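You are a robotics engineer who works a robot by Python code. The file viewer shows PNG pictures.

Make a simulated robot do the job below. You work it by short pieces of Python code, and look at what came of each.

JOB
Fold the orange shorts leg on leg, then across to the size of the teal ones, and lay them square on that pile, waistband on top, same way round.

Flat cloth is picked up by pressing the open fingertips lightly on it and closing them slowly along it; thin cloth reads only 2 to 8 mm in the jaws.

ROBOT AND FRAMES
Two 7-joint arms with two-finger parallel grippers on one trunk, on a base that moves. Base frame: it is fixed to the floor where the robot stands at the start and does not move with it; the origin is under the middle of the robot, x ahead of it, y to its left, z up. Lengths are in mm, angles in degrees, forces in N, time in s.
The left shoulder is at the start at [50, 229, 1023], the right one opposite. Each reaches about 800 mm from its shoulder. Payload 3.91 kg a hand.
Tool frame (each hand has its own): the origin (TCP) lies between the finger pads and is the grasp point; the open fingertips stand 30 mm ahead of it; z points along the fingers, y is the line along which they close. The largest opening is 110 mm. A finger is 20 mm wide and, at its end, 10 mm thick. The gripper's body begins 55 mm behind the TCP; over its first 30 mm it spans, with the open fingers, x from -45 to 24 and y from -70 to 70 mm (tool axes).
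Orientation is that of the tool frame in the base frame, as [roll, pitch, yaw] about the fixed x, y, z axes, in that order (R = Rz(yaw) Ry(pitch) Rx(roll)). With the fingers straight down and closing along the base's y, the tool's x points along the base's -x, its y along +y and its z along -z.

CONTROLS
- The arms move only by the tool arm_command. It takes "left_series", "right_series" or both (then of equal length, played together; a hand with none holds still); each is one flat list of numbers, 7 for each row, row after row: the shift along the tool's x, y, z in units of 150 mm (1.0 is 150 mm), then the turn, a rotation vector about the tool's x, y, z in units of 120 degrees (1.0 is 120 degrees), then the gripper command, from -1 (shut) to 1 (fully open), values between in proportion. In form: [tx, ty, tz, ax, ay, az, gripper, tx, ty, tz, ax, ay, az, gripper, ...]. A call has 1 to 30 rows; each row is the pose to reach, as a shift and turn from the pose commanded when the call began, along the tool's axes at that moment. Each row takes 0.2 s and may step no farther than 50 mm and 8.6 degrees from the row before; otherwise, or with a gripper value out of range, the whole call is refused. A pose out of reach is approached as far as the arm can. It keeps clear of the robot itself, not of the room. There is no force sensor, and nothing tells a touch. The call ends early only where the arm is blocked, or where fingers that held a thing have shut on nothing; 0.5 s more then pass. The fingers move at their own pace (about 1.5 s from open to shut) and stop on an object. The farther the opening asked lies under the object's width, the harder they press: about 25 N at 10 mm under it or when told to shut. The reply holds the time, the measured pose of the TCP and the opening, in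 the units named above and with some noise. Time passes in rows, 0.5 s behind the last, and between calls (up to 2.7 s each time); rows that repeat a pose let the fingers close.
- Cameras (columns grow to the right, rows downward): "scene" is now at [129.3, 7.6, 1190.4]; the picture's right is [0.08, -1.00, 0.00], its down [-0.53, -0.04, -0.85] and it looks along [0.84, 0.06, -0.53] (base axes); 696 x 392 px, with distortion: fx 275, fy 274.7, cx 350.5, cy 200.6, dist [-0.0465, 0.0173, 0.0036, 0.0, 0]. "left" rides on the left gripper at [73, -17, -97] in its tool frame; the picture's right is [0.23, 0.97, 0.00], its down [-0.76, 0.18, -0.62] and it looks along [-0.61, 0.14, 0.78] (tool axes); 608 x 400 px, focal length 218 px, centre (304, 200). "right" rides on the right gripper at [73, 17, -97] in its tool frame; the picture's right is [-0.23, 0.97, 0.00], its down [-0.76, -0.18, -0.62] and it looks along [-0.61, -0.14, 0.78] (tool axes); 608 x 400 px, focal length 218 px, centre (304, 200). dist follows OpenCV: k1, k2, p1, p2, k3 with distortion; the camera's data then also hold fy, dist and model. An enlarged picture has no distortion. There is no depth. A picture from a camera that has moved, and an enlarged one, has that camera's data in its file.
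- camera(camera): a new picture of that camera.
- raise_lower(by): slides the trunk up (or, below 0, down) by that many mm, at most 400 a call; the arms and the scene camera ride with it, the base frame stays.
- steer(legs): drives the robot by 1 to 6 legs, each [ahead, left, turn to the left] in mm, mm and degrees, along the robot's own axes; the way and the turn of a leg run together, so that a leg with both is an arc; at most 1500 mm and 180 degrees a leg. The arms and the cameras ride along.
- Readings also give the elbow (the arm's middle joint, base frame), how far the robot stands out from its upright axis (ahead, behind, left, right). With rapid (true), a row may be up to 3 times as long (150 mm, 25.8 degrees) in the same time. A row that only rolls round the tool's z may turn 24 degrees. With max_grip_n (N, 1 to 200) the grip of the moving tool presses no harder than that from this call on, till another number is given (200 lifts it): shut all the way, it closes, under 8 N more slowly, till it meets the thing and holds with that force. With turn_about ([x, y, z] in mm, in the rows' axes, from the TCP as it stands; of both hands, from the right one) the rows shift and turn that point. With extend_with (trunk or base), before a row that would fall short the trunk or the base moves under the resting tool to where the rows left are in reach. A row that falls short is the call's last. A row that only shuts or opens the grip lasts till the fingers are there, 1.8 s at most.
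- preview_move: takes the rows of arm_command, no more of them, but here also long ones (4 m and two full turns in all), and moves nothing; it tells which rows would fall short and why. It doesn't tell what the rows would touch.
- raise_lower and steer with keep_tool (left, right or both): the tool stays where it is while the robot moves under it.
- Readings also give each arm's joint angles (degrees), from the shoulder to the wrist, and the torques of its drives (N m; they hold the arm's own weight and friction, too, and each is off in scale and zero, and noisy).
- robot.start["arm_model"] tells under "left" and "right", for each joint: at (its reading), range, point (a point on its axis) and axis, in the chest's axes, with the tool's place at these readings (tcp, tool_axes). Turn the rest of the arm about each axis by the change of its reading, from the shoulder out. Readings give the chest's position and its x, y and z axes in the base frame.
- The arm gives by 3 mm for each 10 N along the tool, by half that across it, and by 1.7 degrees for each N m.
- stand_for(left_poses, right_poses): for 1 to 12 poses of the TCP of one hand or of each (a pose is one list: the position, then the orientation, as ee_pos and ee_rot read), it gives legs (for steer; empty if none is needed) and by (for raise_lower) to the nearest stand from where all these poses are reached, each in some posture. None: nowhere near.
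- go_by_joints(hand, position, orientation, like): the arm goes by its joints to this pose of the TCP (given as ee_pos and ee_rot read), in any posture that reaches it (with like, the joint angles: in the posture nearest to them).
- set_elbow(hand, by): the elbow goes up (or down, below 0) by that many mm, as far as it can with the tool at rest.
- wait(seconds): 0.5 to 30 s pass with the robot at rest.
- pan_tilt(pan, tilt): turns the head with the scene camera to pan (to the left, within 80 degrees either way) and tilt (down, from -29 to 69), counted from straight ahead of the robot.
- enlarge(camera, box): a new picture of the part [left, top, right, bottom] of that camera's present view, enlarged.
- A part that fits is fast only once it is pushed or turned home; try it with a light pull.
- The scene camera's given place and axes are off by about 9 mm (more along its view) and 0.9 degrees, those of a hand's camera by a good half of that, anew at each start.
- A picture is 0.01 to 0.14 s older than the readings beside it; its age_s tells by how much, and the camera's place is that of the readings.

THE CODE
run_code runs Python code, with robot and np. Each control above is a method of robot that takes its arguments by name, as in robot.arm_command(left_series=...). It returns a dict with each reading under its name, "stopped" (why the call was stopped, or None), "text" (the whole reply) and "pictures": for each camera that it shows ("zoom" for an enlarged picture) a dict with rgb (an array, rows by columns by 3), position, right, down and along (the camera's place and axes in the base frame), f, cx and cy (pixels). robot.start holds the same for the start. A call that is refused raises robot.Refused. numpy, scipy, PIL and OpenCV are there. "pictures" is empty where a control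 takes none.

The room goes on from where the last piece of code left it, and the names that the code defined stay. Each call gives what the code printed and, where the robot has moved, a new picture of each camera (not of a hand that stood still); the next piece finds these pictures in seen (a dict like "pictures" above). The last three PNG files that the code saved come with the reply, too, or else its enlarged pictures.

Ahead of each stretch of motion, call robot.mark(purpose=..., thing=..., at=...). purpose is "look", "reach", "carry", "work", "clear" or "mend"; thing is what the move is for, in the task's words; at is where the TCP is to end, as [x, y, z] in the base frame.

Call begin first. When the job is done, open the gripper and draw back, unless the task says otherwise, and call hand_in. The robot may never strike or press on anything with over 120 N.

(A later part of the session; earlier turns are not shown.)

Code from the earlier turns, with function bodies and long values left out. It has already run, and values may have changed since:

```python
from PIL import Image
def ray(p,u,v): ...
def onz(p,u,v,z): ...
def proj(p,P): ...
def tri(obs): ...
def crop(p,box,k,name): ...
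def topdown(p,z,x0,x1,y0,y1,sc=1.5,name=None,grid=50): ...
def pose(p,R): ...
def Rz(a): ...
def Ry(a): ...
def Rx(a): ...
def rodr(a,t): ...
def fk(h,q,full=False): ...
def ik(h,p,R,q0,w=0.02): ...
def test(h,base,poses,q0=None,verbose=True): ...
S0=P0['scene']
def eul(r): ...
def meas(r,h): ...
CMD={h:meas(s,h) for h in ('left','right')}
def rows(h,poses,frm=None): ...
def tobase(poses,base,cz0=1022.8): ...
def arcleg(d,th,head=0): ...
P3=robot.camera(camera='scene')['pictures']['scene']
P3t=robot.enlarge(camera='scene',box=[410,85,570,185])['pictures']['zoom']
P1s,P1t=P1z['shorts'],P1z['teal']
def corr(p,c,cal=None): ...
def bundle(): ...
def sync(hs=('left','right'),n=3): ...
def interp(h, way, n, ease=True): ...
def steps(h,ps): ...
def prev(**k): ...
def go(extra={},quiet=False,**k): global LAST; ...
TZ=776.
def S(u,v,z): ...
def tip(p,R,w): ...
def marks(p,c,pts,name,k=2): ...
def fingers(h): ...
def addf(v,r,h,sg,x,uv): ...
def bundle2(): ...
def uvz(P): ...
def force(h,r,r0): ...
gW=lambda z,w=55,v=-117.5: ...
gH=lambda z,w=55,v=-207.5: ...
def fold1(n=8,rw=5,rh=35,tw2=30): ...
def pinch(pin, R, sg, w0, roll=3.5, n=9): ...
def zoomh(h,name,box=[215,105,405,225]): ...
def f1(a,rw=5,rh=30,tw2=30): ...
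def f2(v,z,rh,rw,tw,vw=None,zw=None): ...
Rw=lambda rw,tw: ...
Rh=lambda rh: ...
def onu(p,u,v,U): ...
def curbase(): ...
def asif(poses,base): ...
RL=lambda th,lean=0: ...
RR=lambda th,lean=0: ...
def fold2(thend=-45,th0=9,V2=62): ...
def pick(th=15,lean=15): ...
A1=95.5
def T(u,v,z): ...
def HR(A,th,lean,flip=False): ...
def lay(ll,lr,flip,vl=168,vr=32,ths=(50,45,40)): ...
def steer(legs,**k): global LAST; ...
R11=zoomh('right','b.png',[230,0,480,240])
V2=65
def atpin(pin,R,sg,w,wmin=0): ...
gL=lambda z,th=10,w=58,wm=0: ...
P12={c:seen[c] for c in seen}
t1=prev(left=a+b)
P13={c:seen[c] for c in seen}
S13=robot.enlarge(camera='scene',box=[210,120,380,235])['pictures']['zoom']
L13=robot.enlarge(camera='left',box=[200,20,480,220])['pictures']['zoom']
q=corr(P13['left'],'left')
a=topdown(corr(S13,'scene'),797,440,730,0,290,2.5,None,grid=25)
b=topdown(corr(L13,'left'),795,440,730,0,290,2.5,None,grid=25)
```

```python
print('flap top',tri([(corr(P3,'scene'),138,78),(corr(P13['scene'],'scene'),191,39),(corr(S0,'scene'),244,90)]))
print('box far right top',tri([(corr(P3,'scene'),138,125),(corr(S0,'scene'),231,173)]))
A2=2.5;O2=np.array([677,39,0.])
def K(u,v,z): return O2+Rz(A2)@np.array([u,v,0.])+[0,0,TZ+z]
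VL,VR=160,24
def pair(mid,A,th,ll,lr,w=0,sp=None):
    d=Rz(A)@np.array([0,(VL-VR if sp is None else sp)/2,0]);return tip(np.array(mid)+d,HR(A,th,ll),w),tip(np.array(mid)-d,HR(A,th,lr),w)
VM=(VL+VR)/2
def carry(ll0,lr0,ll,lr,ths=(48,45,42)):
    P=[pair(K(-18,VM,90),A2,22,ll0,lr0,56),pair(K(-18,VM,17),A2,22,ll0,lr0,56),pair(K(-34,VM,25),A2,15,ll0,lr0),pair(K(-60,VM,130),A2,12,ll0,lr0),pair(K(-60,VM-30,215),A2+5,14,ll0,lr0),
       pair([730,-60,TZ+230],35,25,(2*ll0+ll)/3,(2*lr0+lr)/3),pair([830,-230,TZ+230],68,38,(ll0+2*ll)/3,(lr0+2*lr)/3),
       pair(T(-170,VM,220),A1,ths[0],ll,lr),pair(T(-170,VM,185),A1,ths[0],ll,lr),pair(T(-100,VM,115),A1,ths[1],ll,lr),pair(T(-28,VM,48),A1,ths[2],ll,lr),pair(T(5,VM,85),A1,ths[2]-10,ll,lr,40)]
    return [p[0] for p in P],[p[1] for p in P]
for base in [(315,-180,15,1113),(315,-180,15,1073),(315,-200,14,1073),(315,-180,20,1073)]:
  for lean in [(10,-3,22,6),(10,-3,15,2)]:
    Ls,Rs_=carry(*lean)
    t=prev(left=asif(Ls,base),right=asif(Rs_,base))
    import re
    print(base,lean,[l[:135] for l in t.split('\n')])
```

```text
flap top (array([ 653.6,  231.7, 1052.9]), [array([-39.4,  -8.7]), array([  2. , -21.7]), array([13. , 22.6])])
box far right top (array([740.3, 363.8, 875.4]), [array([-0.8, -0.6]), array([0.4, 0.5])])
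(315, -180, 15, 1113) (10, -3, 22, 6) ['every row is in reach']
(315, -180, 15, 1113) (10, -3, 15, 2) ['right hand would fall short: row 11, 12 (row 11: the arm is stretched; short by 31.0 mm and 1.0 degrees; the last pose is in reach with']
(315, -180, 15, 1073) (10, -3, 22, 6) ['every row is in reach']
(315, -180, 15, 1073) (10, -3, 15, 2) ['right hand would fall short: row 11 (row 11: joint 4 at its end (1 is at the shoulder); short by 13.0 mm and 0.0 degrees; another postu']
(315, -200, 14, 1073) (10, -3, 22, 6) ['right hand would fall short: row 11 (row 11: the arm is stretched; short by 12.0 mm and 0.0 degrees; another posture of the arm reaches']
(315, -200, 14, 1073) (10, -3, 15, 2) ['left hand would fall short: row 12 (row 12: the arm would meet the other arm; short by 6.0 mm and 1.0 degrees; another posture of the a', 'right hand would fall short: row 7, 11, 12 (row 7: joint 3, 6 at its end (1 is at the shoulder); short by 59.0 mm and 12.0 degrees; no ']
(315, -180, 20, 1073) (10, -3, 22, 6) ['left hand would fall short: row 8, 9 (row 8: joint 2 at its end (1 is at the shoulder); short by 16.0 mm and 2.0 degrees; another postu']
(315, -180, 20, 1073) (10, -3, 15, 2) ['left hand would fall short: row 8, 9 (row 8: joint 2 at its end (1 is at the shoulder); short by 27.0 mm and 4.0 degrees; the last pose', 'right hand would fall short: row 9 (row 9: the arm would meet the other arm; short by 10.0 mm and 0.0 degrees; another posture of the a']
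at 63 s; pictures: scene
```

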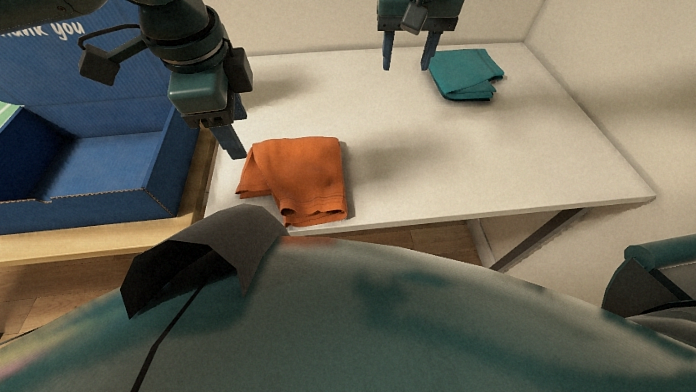

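```python
print('flap mid',tri([(corr(P3,'scene'),138,78),(corr(P13['scene'],'scene'),191,39),(corr(S0,'scene'),250,130)]))
print('flap top',tri([(corr(P3,'scene'),88,12),(corr(S0,'scene'),244,90)]))
q=corr(R11,'right');qs=corr(P3t,'scene');q1=corr(P1t,'scene')
for n,a,b,c in [('waist near',(371,468),(926,432),(467,203)),('waist far',(521,647),(815,146),(379,97)),('nose far',(912,470),(224,133),(104,98)),('hem',(376,257),(796,606),(429,271)),('hem2',(383,171),(747,661),(414,294))]:
    print(n,tri([(q,a[0]/2,a[1]/2),(qs,b[0]/2,b[1]/2),(q1,c[0],c[1])]))
topdown(q,804,760,1060,-450,-170,2.5,'a.png',grid=25);
```

```text
flap mid (array([740.8, 291.6, 984.3]), [array([-3.6, -2.4]), array([ 0. , -1.2]), array([1.4, 2.6])])
flap top (array([ 738. ,  289.3, 1077.1]), [array([-2. , -1.8]), array([0.6, 1. ])])
waist near (array([ 883.3, -404.3,  807.3]), [array([-1.6,  0.5]), array([-1.8,  1.1]), array([-1.3, -1.4])])
waist far (array([1017.7, -396.2,  803.4]), [array([-2.4, -1. ]), array([-0.6, -1.5]), array([-2.4, -1.6])])
nose far (array([ 994.7, -207.8,  804.2]), [array([-2.8, -2.6]), array([ 0.4, -2.1]), array([-1.8, -2.5])])
hem (array([ 818.4, -361.9,  800.7]), [array([-2. , -0.1]), array([-1.8, -1.1]), array([-0.6, -0.1])])
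hem2 (array([ 799.3, -347.8,  797.8]), [array([-2.3, -0.2]), array([-1.5, -1.4]), array([-1.,  0.])])
at 63 s; pictures: a.png
```

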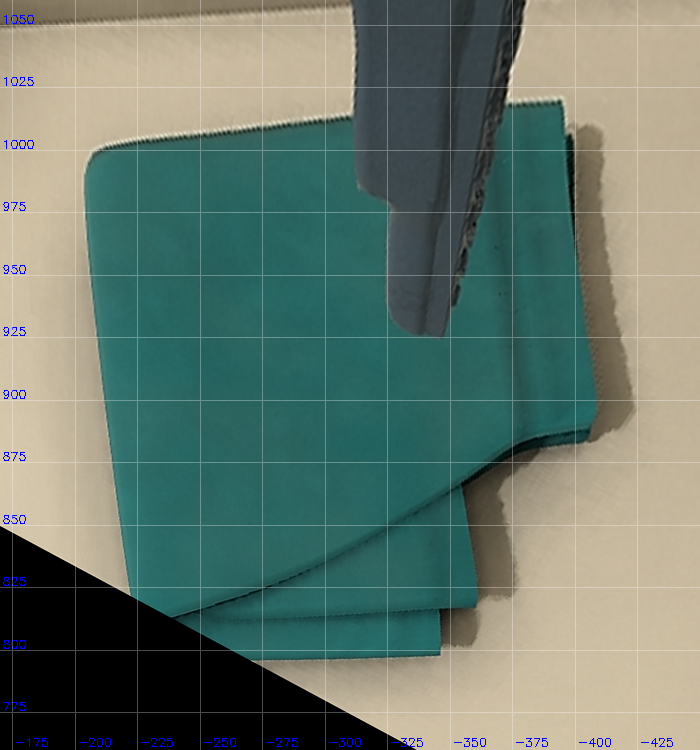

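```python
VL,VR=153,24;VM=(VL+VR)/2
O1=np.array([1001,-205,0.])
BASE=(315,-180,15,1113)
def carry2():
    Ls,Rs_=carry(8,-7,22,7)
    Ls[0]=tip(K(-18,VL,85),HR(A2,16,8),56);Ls[1]=tip(K(-18,VL,20),HR(A2,16,8),56)
    return Ls,Rs_
Ls,Rs_=carry2()
t=prev(left=asif(Ls,BASE),right=asif(Rs_,BASE));print(t)
if 'every row' in t:
    robot.mark(purpose='reach',thing='folded orange shorts, at the fold',at=list(map(float,Ls[1][0])))
    c=curbase();r=steer([arcleg([BASE[0]-c[0],BASE[1]-c[1]],BASE[2]-c[2],c[2])])
    print(r['stands out'])
    aL=interp('left',[tip(K(-25,VL,150),HR(A2,5,6),56),Ls[0]],15);aR=interp('right',[tip(K(25,VR-70,160),HR(A2+25,10,-7),56),tip(K(-18,VR,85),HR(A2,20,-7),56)],15)
    print(steps('left',aL),steps('right',aR))
    print(prev(left=aL+Ls[1:],right=aR+Rs_[1:]))
```

```text
every row is in reach
base (316.1, -180.1, np.float64(15.122960913806835), 1112.6) L [703.5, 10.6, 978.2] R [880.6, -228.8, 985.1] elbows [532.9, 263.9, 1128.0] [702.3, -495.9, 1201.1]
[570.0, 300.0, 430.0, 480.0]
(np.float64(25.164579424720344), np.float64(2.9373571948845116)) (np.float64(30.46621740822872), np.float64(8.00515069589308))
every row is in reach
at 66 s; pictures: scene, right, left
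```

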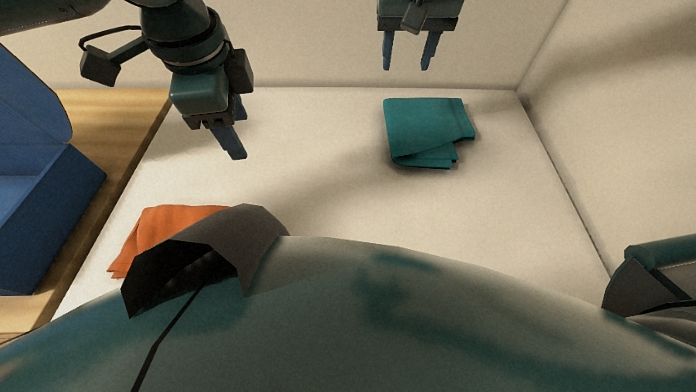

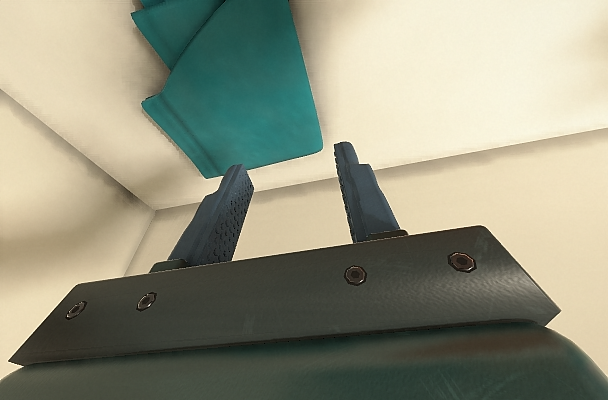

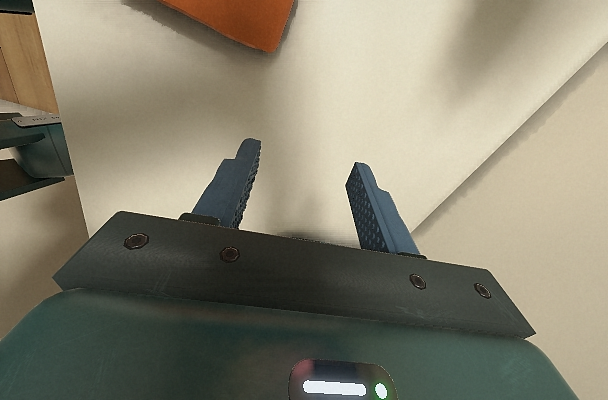

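```python
P14={c:seen[c] for c in seen}
TEAL0=robot.enlarge(camera='scene',box=[360,80,510,180])['pictures']['zoom']
r=go(left=aL,right=aR)
L15=zoomh('left','a.png',[170,10,470,210]);R15=zoomh('right','b.png',[150,0,450,200])
a=topdown(corr(L15,'left'),798,580,730,0,290,3,None,grid=25);b=topdown(corr(R15,'right'),798,580,730,0,290,3,None,grid=25)
Image.fromarray(np.vstack([a,b])).save('c.png')
```

```text
left pos [660.5 195.1 889.4] err [ 0.2 -0.5 -0.2] rot err 0.3 w 56.8 q [80.2, 53.9, -84.1, 94.9, 98.7, -98.7, -59.6] tau [12.37, 1.72, 4.46, 1.67, 0.06, -0.15, 0.06] el [431.8, 335.0, 1079.9]
right pos [667.8  58.5 888.5] err [-0.5 -0.5 -0.5] rot err 0.5 w 55.1 q [97.2, -7.8, -109.7, 67.7, -52.9, 69.6, -10.7] tau [15.89, 1.66, 6.3, -0.83, 0.31, -0.22, -0.05] el [700.8, -251.0, 1143.9]
at 69 s; pictures: scene, right, left, a.png, b.png, c.png
```

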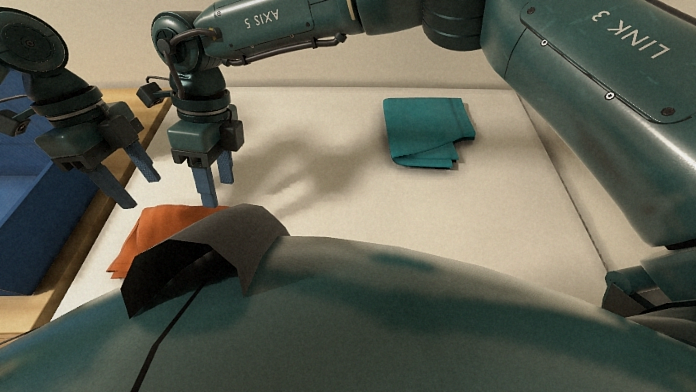

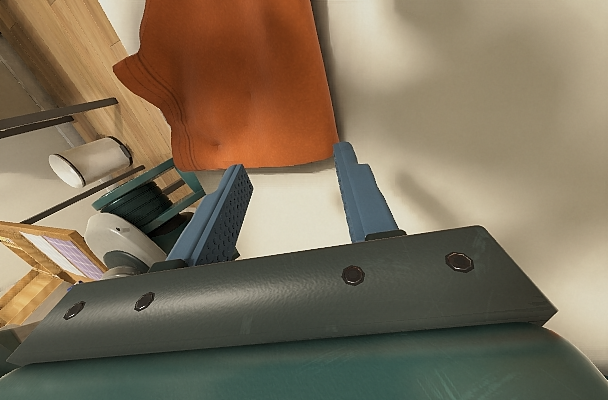

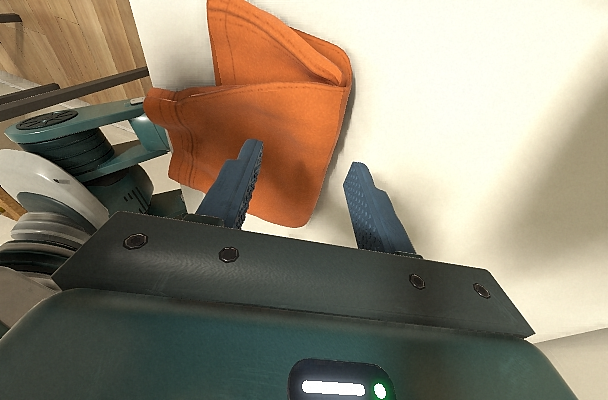

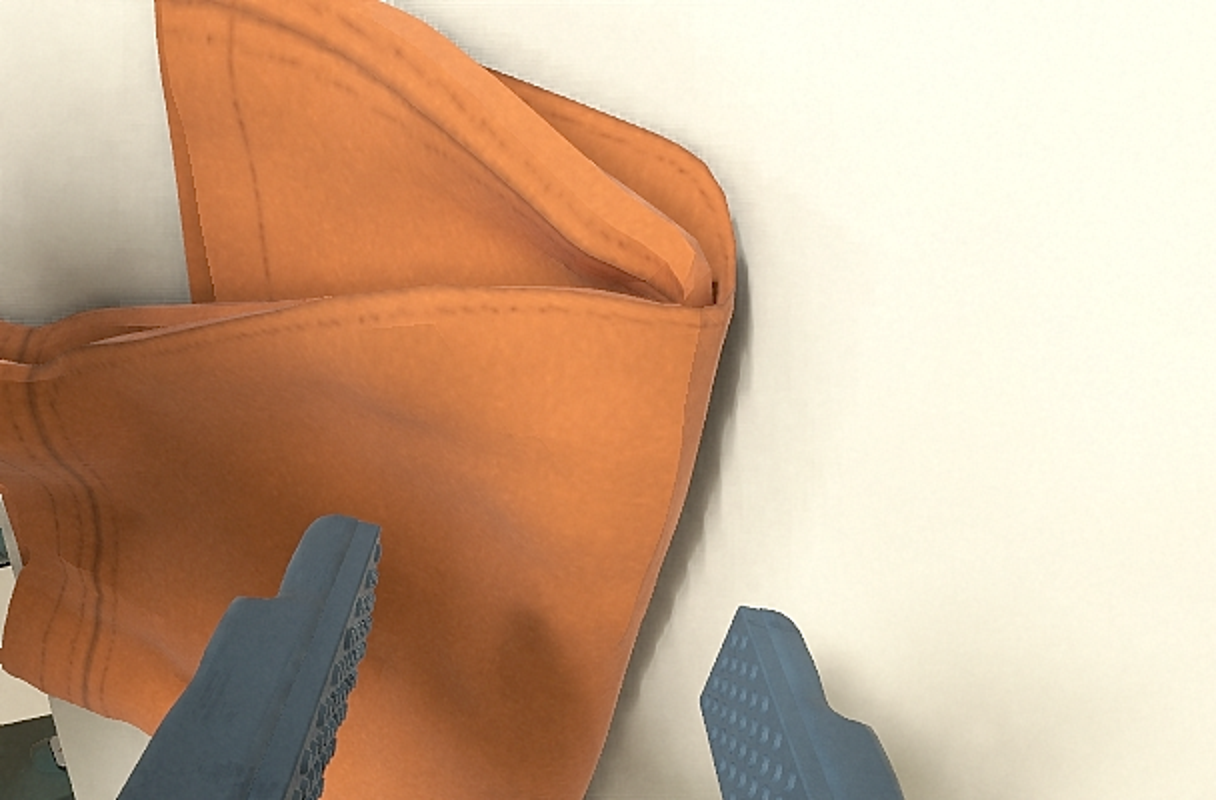

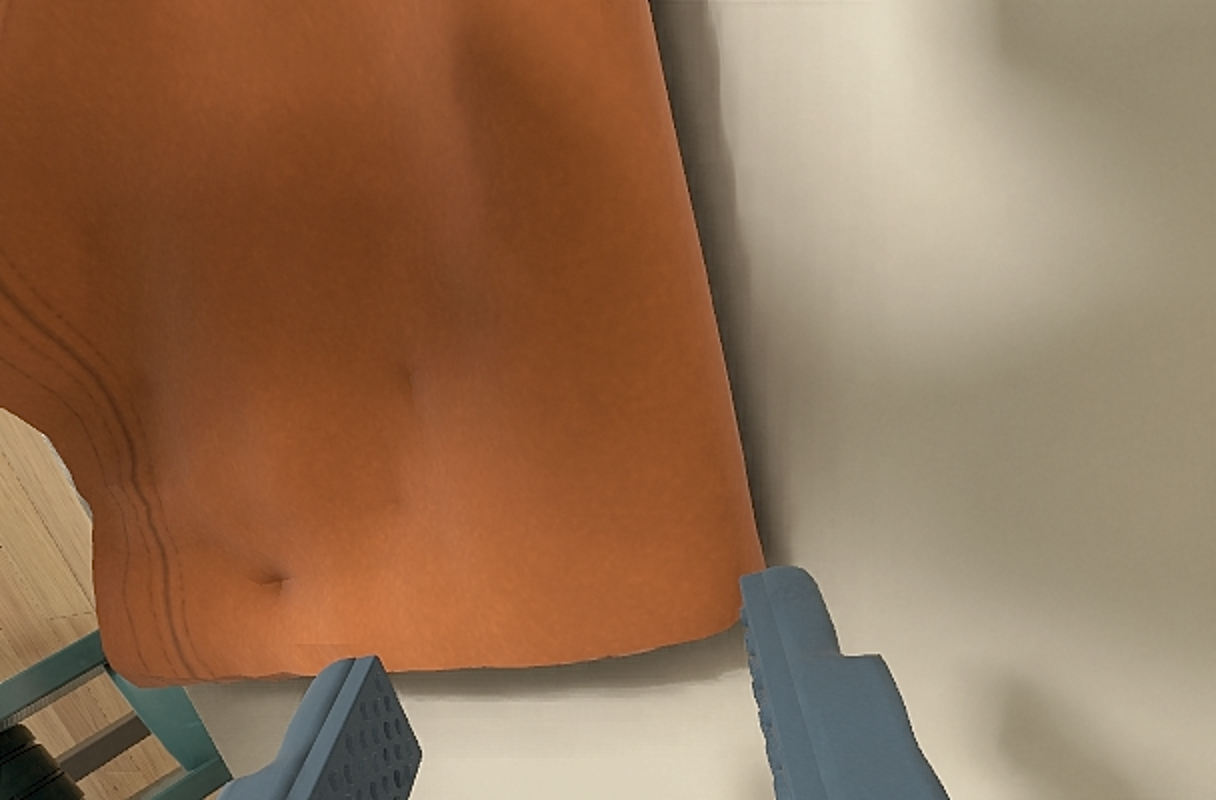

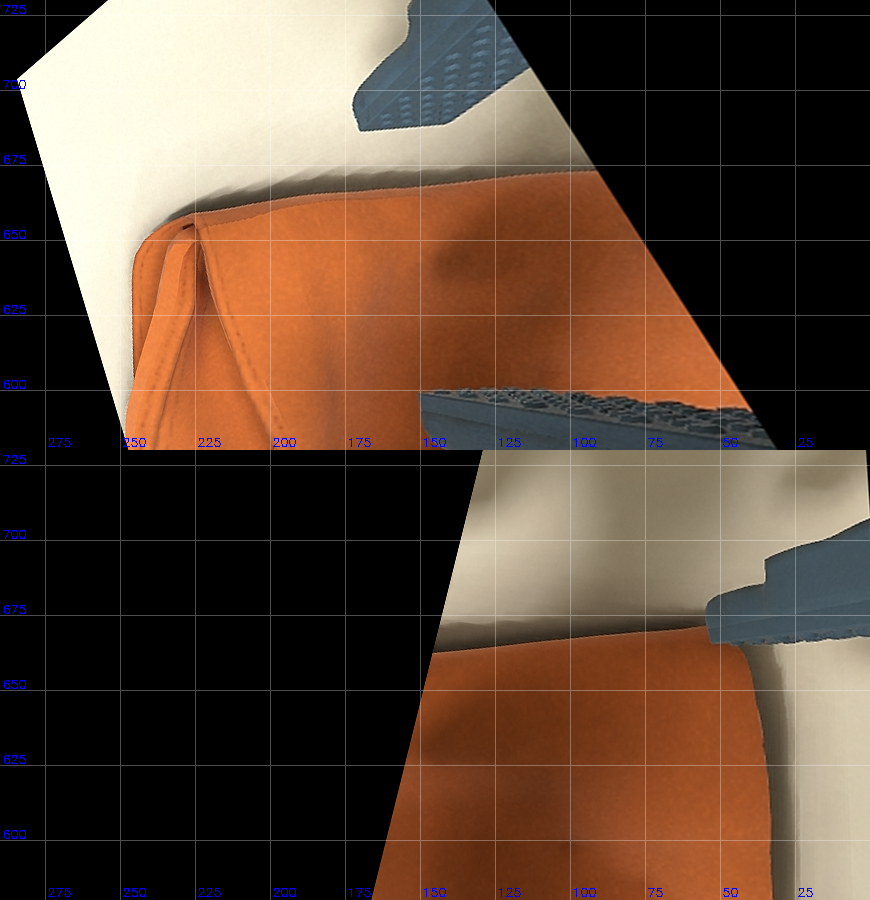

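```python
A2=4.5;O2=np.array([674,44,0.]);VL,VR=150,23;VM=(VL+VR)/2
gl=lambda z,th=16,w=56,wm=0,du=0: atpin(K(2.5-44+du,VL,z),HR(A2,th,8),-1,w,wm)
gr=lambda z,th=18,w=56,wm=0,du=0: atpin(K(-1.5-44+du,VR,z),HR(A2,th,-7),-1,w,wm)
print(prev(left=[gl(22)],right=[gr(22)]))
r0=go(left=interp('left',[gl(33)],4),right=interp('right',[gr(33)],4))
zc={'left':33,'right':33};done={'left':False,'right':False}
for i in range(4):
    k={}
    for h,g in (('right',gr),('left',gl)):
        if not done[h]: zc[h]-=4;k[h]=[g(zc[h])]
    if not k: break
    r=go(quiet=True,**k)
    for h in k:
        F=force(h,r,r0);e=meas(r,h)[0]-CMD[h][0];print('  ',h,zc[h],'F',F,'err',e)
        if e[2]>2.2: done[h]=True
zoomh('left','a.png',[215,65,425,205]);zoomh('right','b.png',[195,65,405,205]);
```

```text
every row is in reach
left pos [655.9 196.6 829.7] err [ 0.4 -0.6 -0.1] rot err 0.2 w 56.8 q [74.9, 53.6, -87.6, 93.1, 95.3, -91.0, -60.6] tau [11.8, 2.34, 4.41, 2.02, 0.05, -0.13, -0.02] el [429.9, 333.0, 1062.1]
right pos [662.7  62.1 828.6] err [-0.1 -0.4 -0.1] rot err 0.3 w 55.1 q [91.3, -10.8, -113.8, 64.9, -57.4, 65.3, -13.1] tau [15.98, 0.68, 6.02, -0.48, 0.29, -0.21, 0.09] el [696.1, -237.2, 1112.0]
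   right 29 F [ 0.6 -0.4  1.8] err [ 0.2 -0.7 -0.3]
   left 29 F [-0.2  0.5  0.9] err [ 0.2 -0.4 -0. ]
   right 25 F [ 0.3 -1.5  6.8] err [ 0.4 -0.9  2.1]
   left 25 F [0.1 0.6 0.9] err [ 0.2 -0.7 -0. ]
   right 21 F [ 0.3 -2.8 13.7] err [ 0.4 -0.8  5.9]
   left 21 F [-1.5  0.9  4.2] err [ 0.2 -1.1  2.3]
at 72 s; pictures: scene, right, left, a.png, b.png
```

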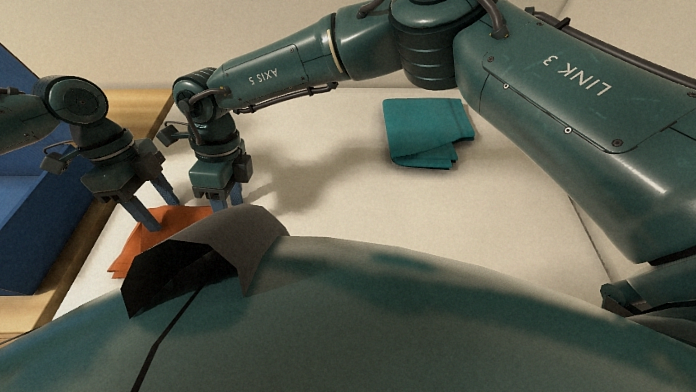

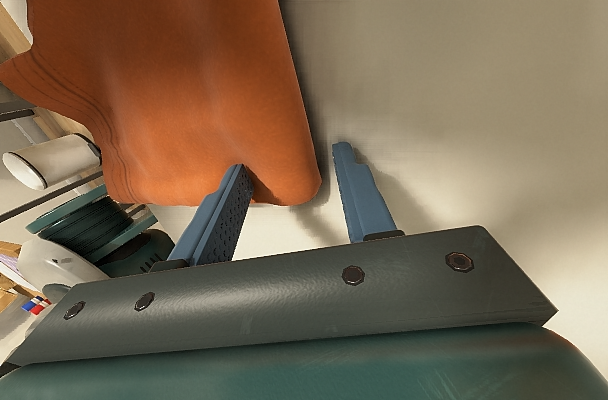

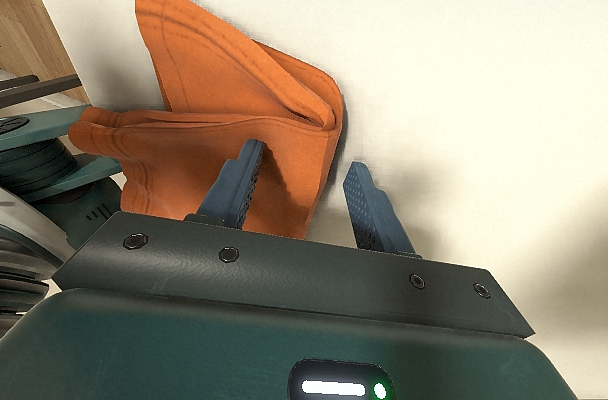

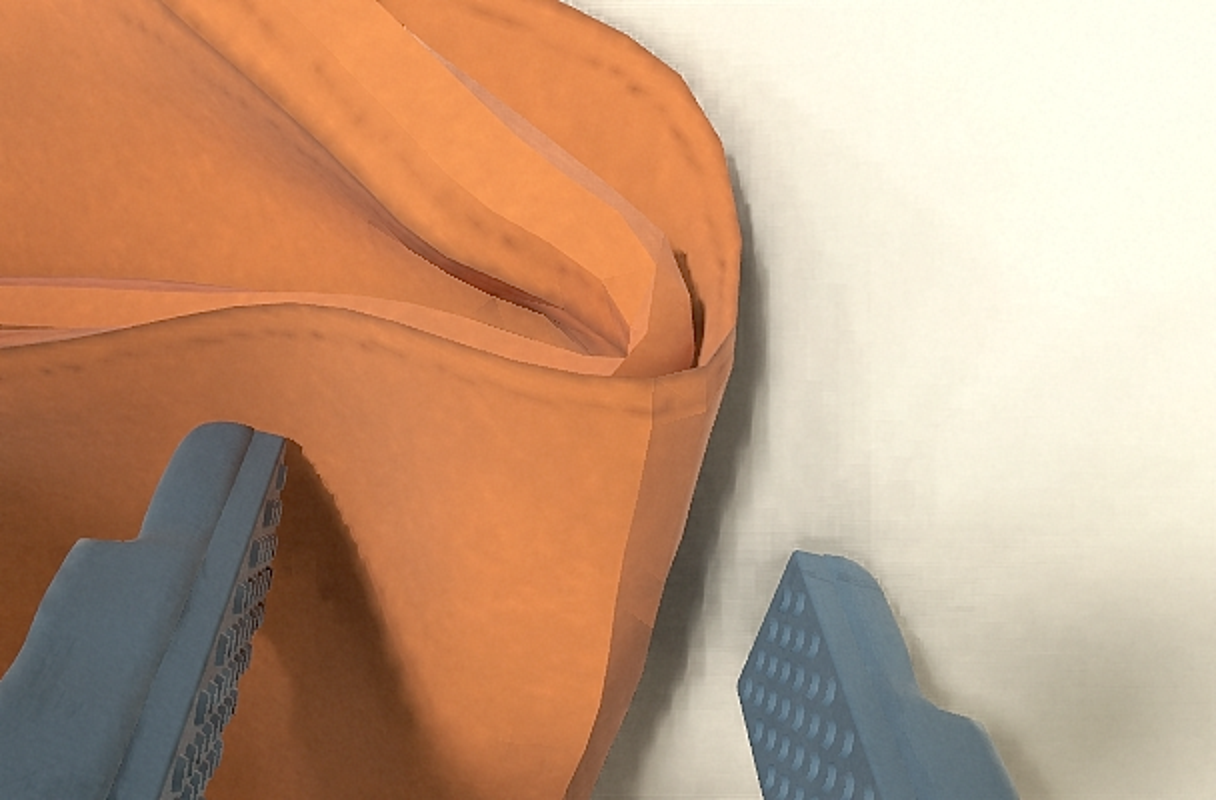

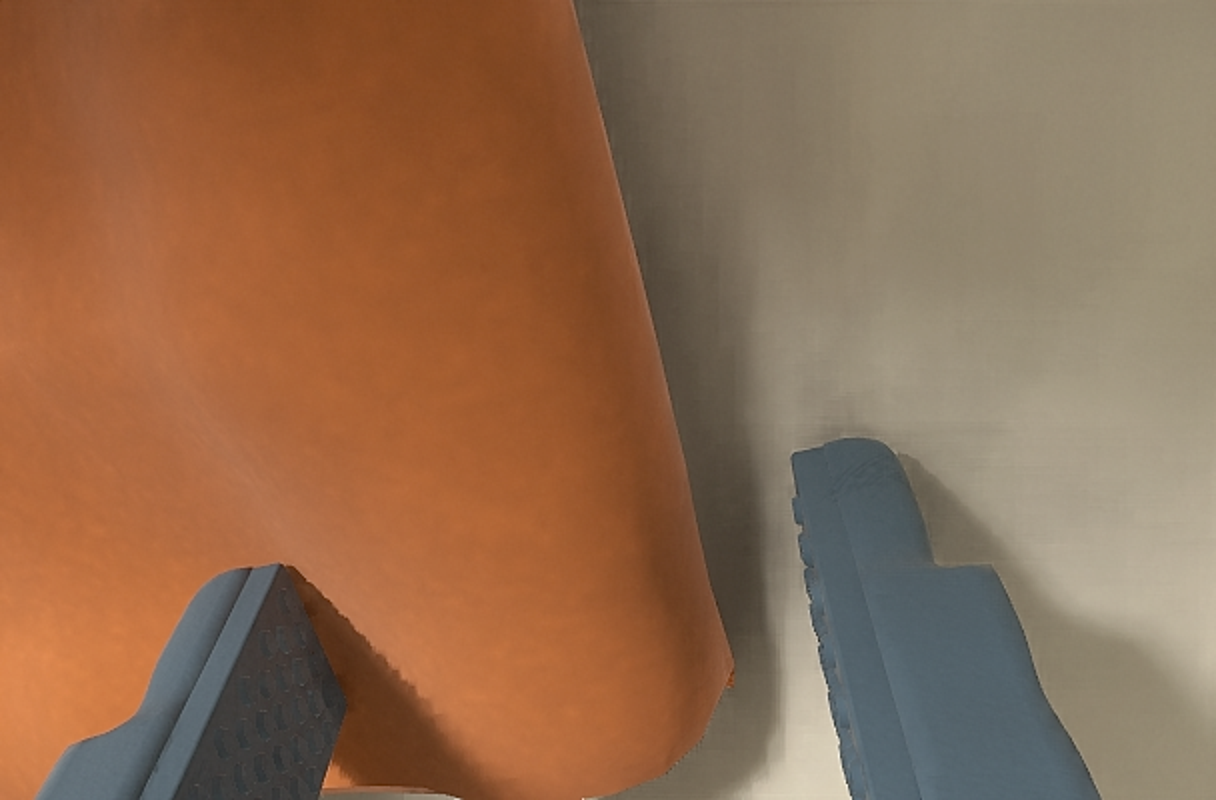

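```python
ws=[(51,0),(46,0),(41,0),(36,0),(31,-1),(26,-2),(21,-3),(14,-3),(0,-3)]
cl=[gl(19.5,17+d,w,18) for w,d in ws];cr=[gr(23.5,20+d,w,20) for w,d in ws]
tx=prev(left=cl,right=cr);print(tx)
if 'every row' in tx:
    r=go(left=cl,right=cr,extra=dict(max_grip_n=18))
    zoomh('left','a.png',[205,55,415,195]);zoomh('right','b.png',[185,65,395,205]);
```

```text
every row is in reach
left pos [637.3 195.  822.5] err [ 0.9 -0.7  0.4] rot err 0.2 w 10.2 q [73.0, 57.5, -87.2, 98.8, 93.5, -87.9, -59.1] tau [10.62, 2.61, 3.56, 1.57, -0.03, -0.38, -0.01] el [409.0, 341.1, 1061.0]
right pos [645.6  60.7 825.8] err [ 0.3 -0.4  0.7] rot err 0.5 w 9.9 q [92.1, -10.6, -114.3, 69.4, -58.9, 62.4, -9.6] tau [14.06, 1.23, 4.96, -1.07, -0.03, -0.07, 0.05] el [696.0, -238.0, 1116.1]
at 76 s; pictures: scene, right, left, a.png, b.png
```

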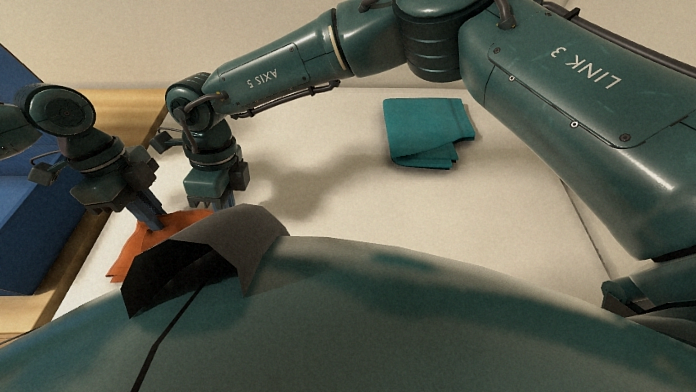

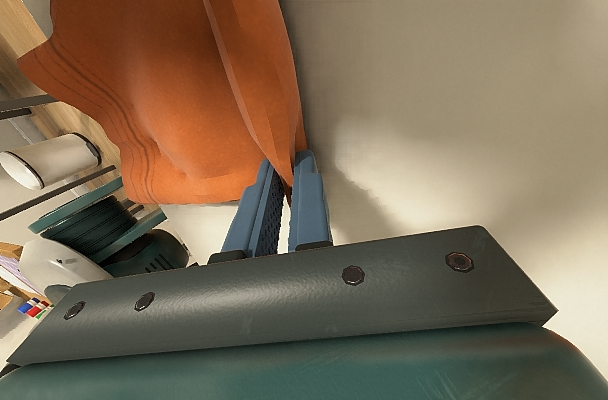

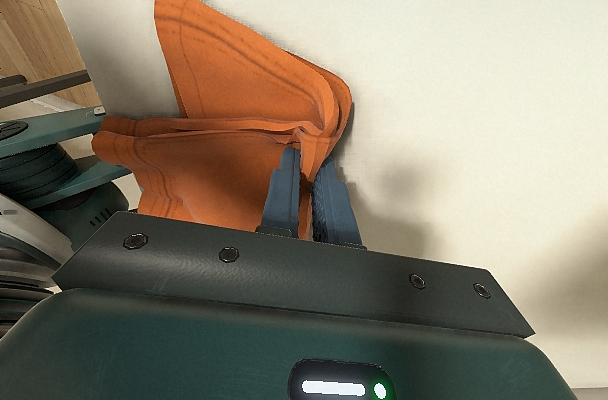

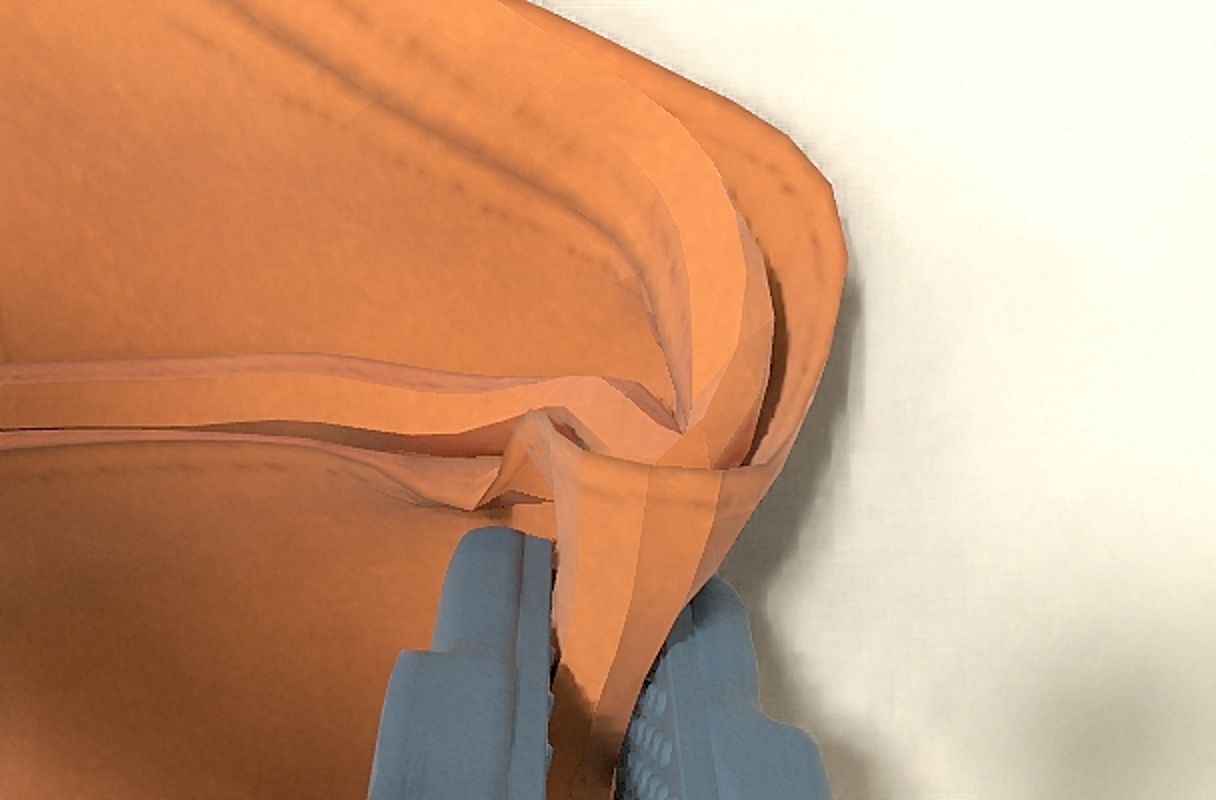

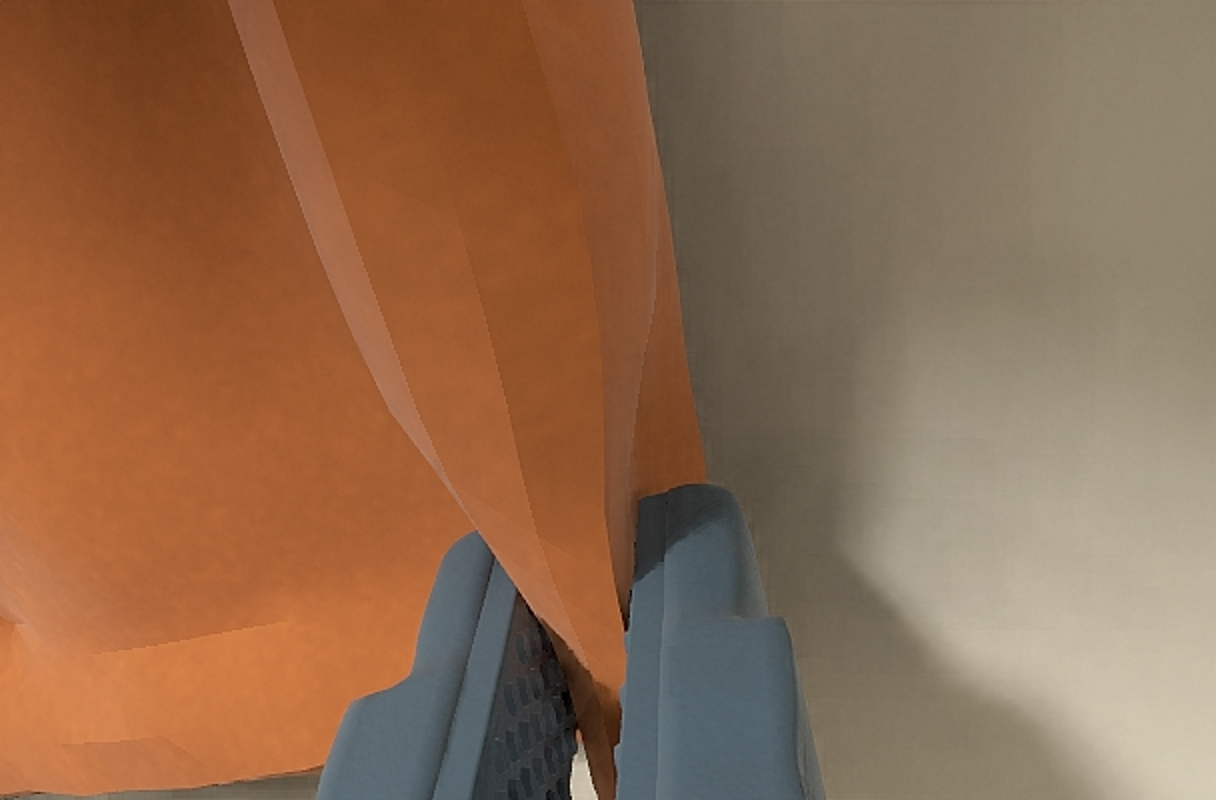

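```python
def kf(P): return Rz(-A2)@(np.array(P)-O2-[0,0,TZ])
tl=kf(CMD['left'][0]+30*CMD['left'][1][:,2]);tr=kf(CMD['right'][0]+30*CMD['right'][1][:,2]);print(tl,tr)
robot.mark(purpose='carry',thing='folded orange shorts, onto the teal pile',at=list(map(float,pair(T(-28,VM,48),A1,42,22,7)[1][0])))
aL=interp('left',[tip(K(tl[0]-3,VL,45),HR(A2,16,8),0),tip(K(tl[0]-10,VL-1,80),HR(A2,18,8),0)],6)
aR=interp('right',[tip(K(tr[0]-3,VR,47),HR(A2,17,-7),0),tip(K(tr[0]-8,VR+1,82),HR(A2,18,-7),0)],6)
r=go(left=aL,right=aR)
zoomh('left','a.png',[175,35,435,205]);zoomh('right','b.png',[145,35,405,205]);zoomh('scene','c.png',[80,170,260,290]);
```

```text
[-32.8 150.   17.3] [-35.9  23.   20.6]
left pos [629.3 193.7 884.8] err [ 0.8 -0.4  0.5] rot err 0.3 w 9.9 q [80.2, 58.4, -85.9, 101.0, 100.4, -97.6, -56.0] tau [11.06, 1.7, 4.71, 1.92, 0.14, -0.38, 0.06] el [410.1, 345.0, 1083.2]
right pos [638.1  60.9 886.7] err [ 0.3 -0.7  0.4] rot err 0.1 w 8.9 q [98.6, -8.8, -109.5, 73.6, -55.9, 66.9, -6.3] tau [14.86, 1.34, 6.53, -1.42, 0.37, -0.17, 0.04] el [698.2, -246.0, 1149.9]
at 78 s; pictures: scene, right, left, a.png, b.png, c.png
```

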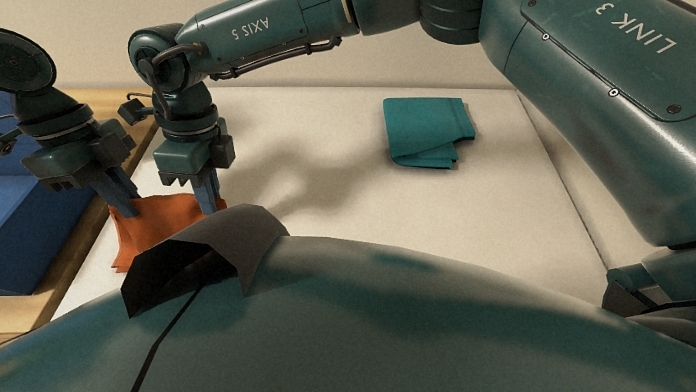

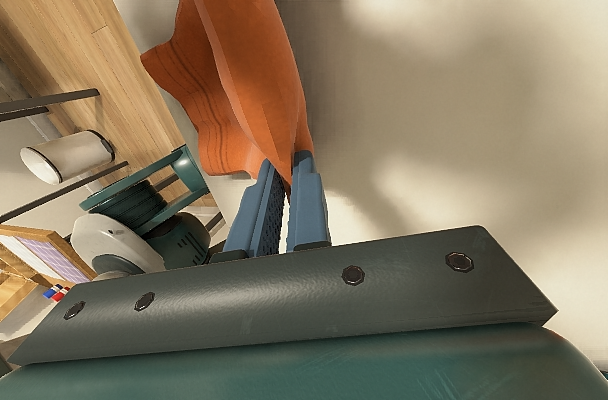

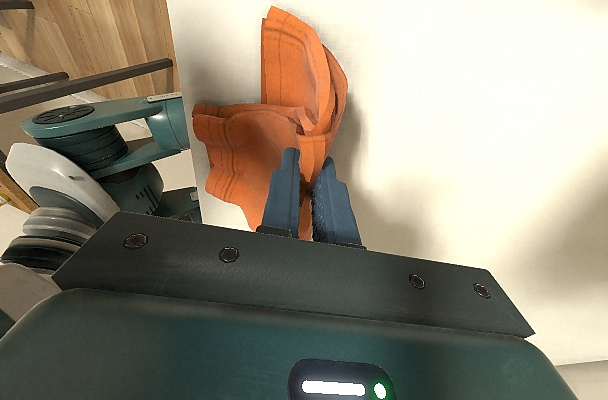

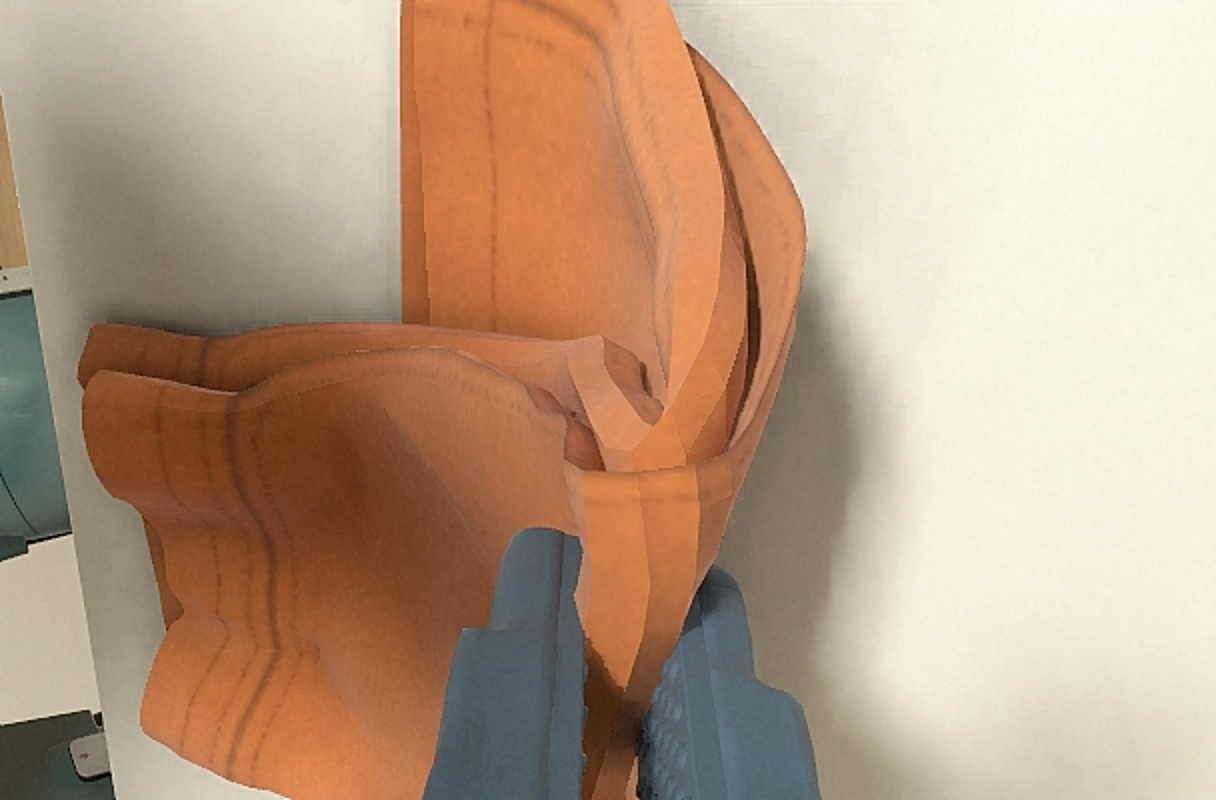

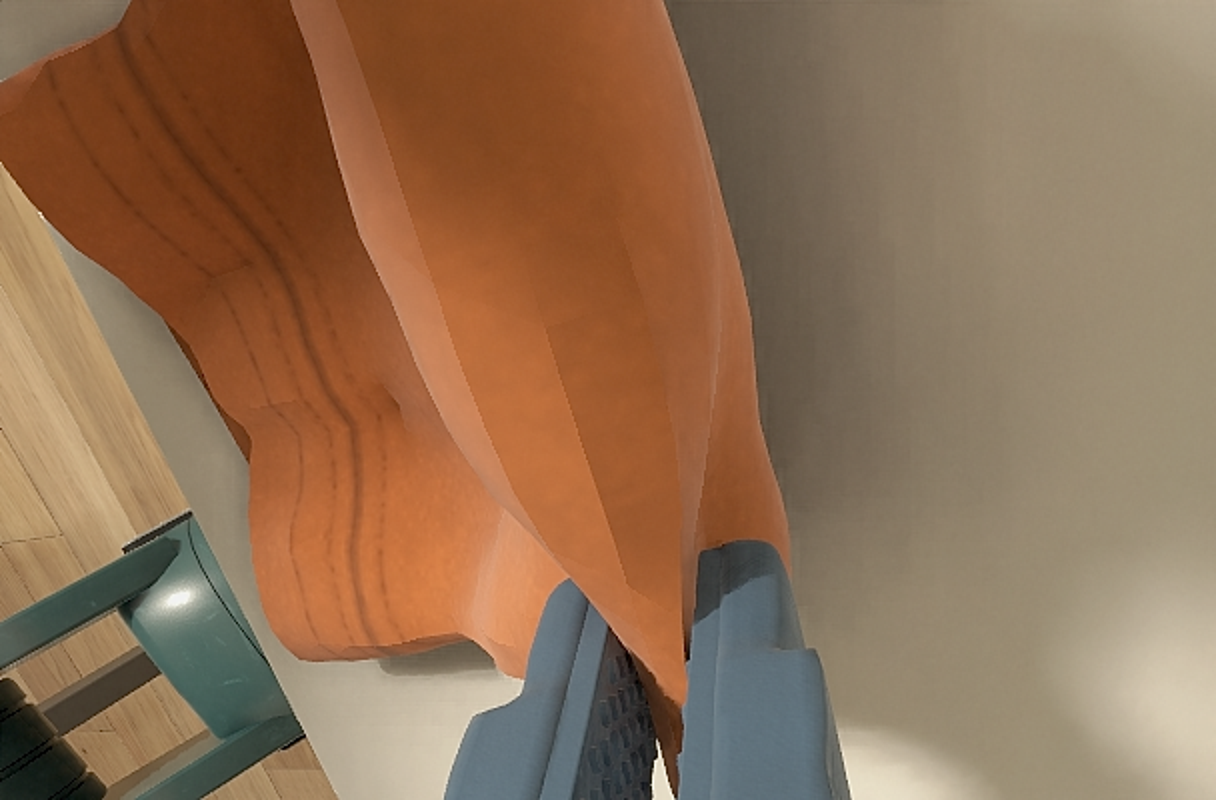

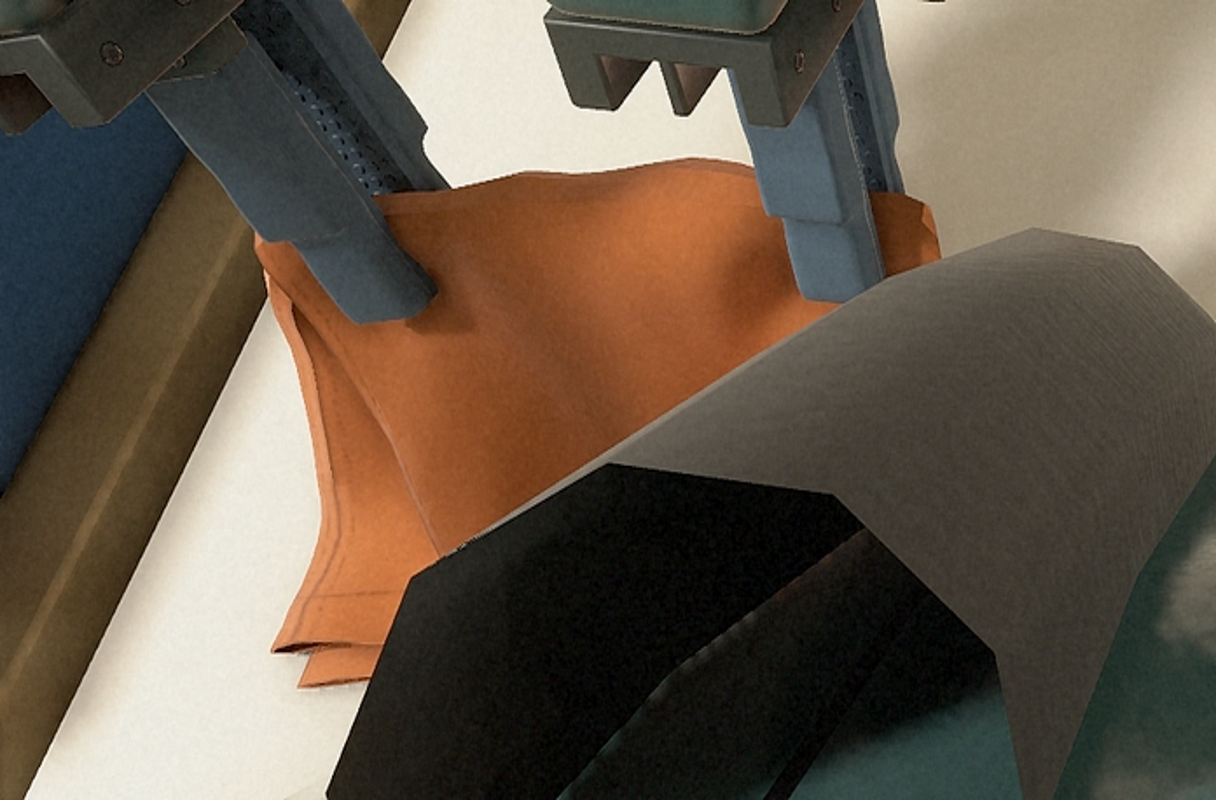

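```python
SP=124
def pairs(keys,n,ease=True):
    # keys: (mid, A, th, ll, lr, w); the first is the present state
    from scipy.interpolate import PchipInterpolator
    X=np.array([np.r_[k[0],k[1:]] for k in keys],float)
    d=np.r_[0,np.cumsum([max(np.linalg.norm(b[:3]-a[:3]),5*np.linalg.norm(b[3:6]-a[3:6]),1e-3) for a,b in zip(X[:-1],X[1:])])];d/=d[-1]
    t=np.arange(1,n+1)/n
    if ease: t=0.55*t+0.45*(1-np.cos(np.pi*t))/2
    Y=PchipInterpolator(d,X)(np.clip(t,0,1))
    P=[pair(y[:3],y[3],y[4],y[5],y[6],y[7],SP) for y in Y]
    return [p[0] for p in P],[p[1] for p in P]
mid0=(CMD['left'][0]+30*CMD['left'][1][:,2]+CMD['right'][0]+30*CMD['right'][1][:,2])/2
KEYS=[(mid0,A2,18,8,-7,0),(K(-62,VM-3,150),A2,17,8,-7,0),(K(-62,VM-35,212),A2+6,18,9,-6,0),
      ([725,-60,TZ+232],36,26,13,-2,0),([830,-225,TZ+234],68,37,18,3,0),(T(-165,VM,228),A1,46,22,7,0)]
cL,cR=pairs(KEYS,30)
print(steps('left',cL),steps('right',cR))
tx=prev(left=cL,right=cR);print(tx)
dn=[pair(T(-172,VM,190),A1,48,22,7,0,SP),pair(T(-100,VM,115),A1,45,22,7,0,SP),pair(T(-25,VM,48),A1,42,22,7,0,SP),pair(T(5,VM,85),A1,32,22,7,40,SP)]
print(prev(left=cL[1::2]+[d[0] for d in dn],right=cR[1::2]+[d[1] for d in dn]))
```

```text
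(np.float64(31.997061347773446), np.float64(5.66683308761297)) (np.float64(34.469863629954936), np.float64(5.666833087612964))
every row is in reach
every row is in reach
at 78 s; pictures: scene
```

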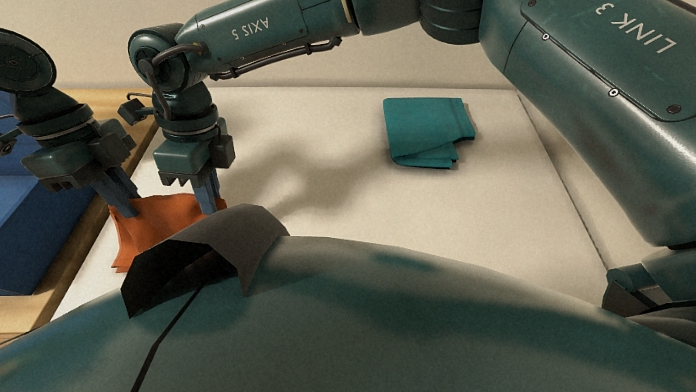

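```python
c=curbase();sh=Rz(c[2])@np.array([50,-229,0])+[c[0],c[1],c[3]]
worst=[]
for p,R,w in cR+[d[1] for d in dn]:
    wr=p-190*R[:,2];dv=wr-sh;L=np.linalg.norm(dv);e=dv/L;a=(310.6**2-300.7**2+L*L)/(2*L);rad=np.sqrt(max(310.6**2-a*a,0));cen=sh+a*e
    n=np.array([0.066,-0.998,0]);m=n-(n@e)*e;el=cen+rad*m/np.linalg.norm(m)
    worst.append((np.array([653,-602,0])-el)@n)
print(np.round(worst))
if min(worst)>70:
    r=go(left=cL,right=cR,extra=dict(max_grip_n=20))
    print(r['stands out'])
```

```text
[341. 340. 340. 338. 335. 328. 320. 311. 300. 289. 279. 271. 266. 263.
 262. 262. 262. 261. 259. 255. 250. 243. 235. 226. 216. 207. 197. 188.
 180. 173. 169. 229. 331. 305.]
left pos [ 857.5 -365.1 1023.2] err [ 1.6 -0.5 -0.1] rot err 0.3 w 7.3 q [98.6, -20.2, -95.0, 56.1, 94.1, -38.3, 79.3] tau [13.26, -0.19, 4.96, 2.02, 0.42, 0.66, 0.15] el [609.0, 6.1, 1151.9]
right pos [ 985.8 -352.5 1025. ] err [-0.9 -1.9  0.3] rot err 0.7 w 7.9 q [112.9, 18.6, -132.0, 56.9, -93.5, 98.5, -145.9] tau [18.21, -0.47, 3.94, -4.41, -1.55, -0.78, -0.06] el [717.1, -398.1, 1215.1]
[650.0, 300.0, 300.0, 390.0]
at 84 s; pictures: scene, right, left
```

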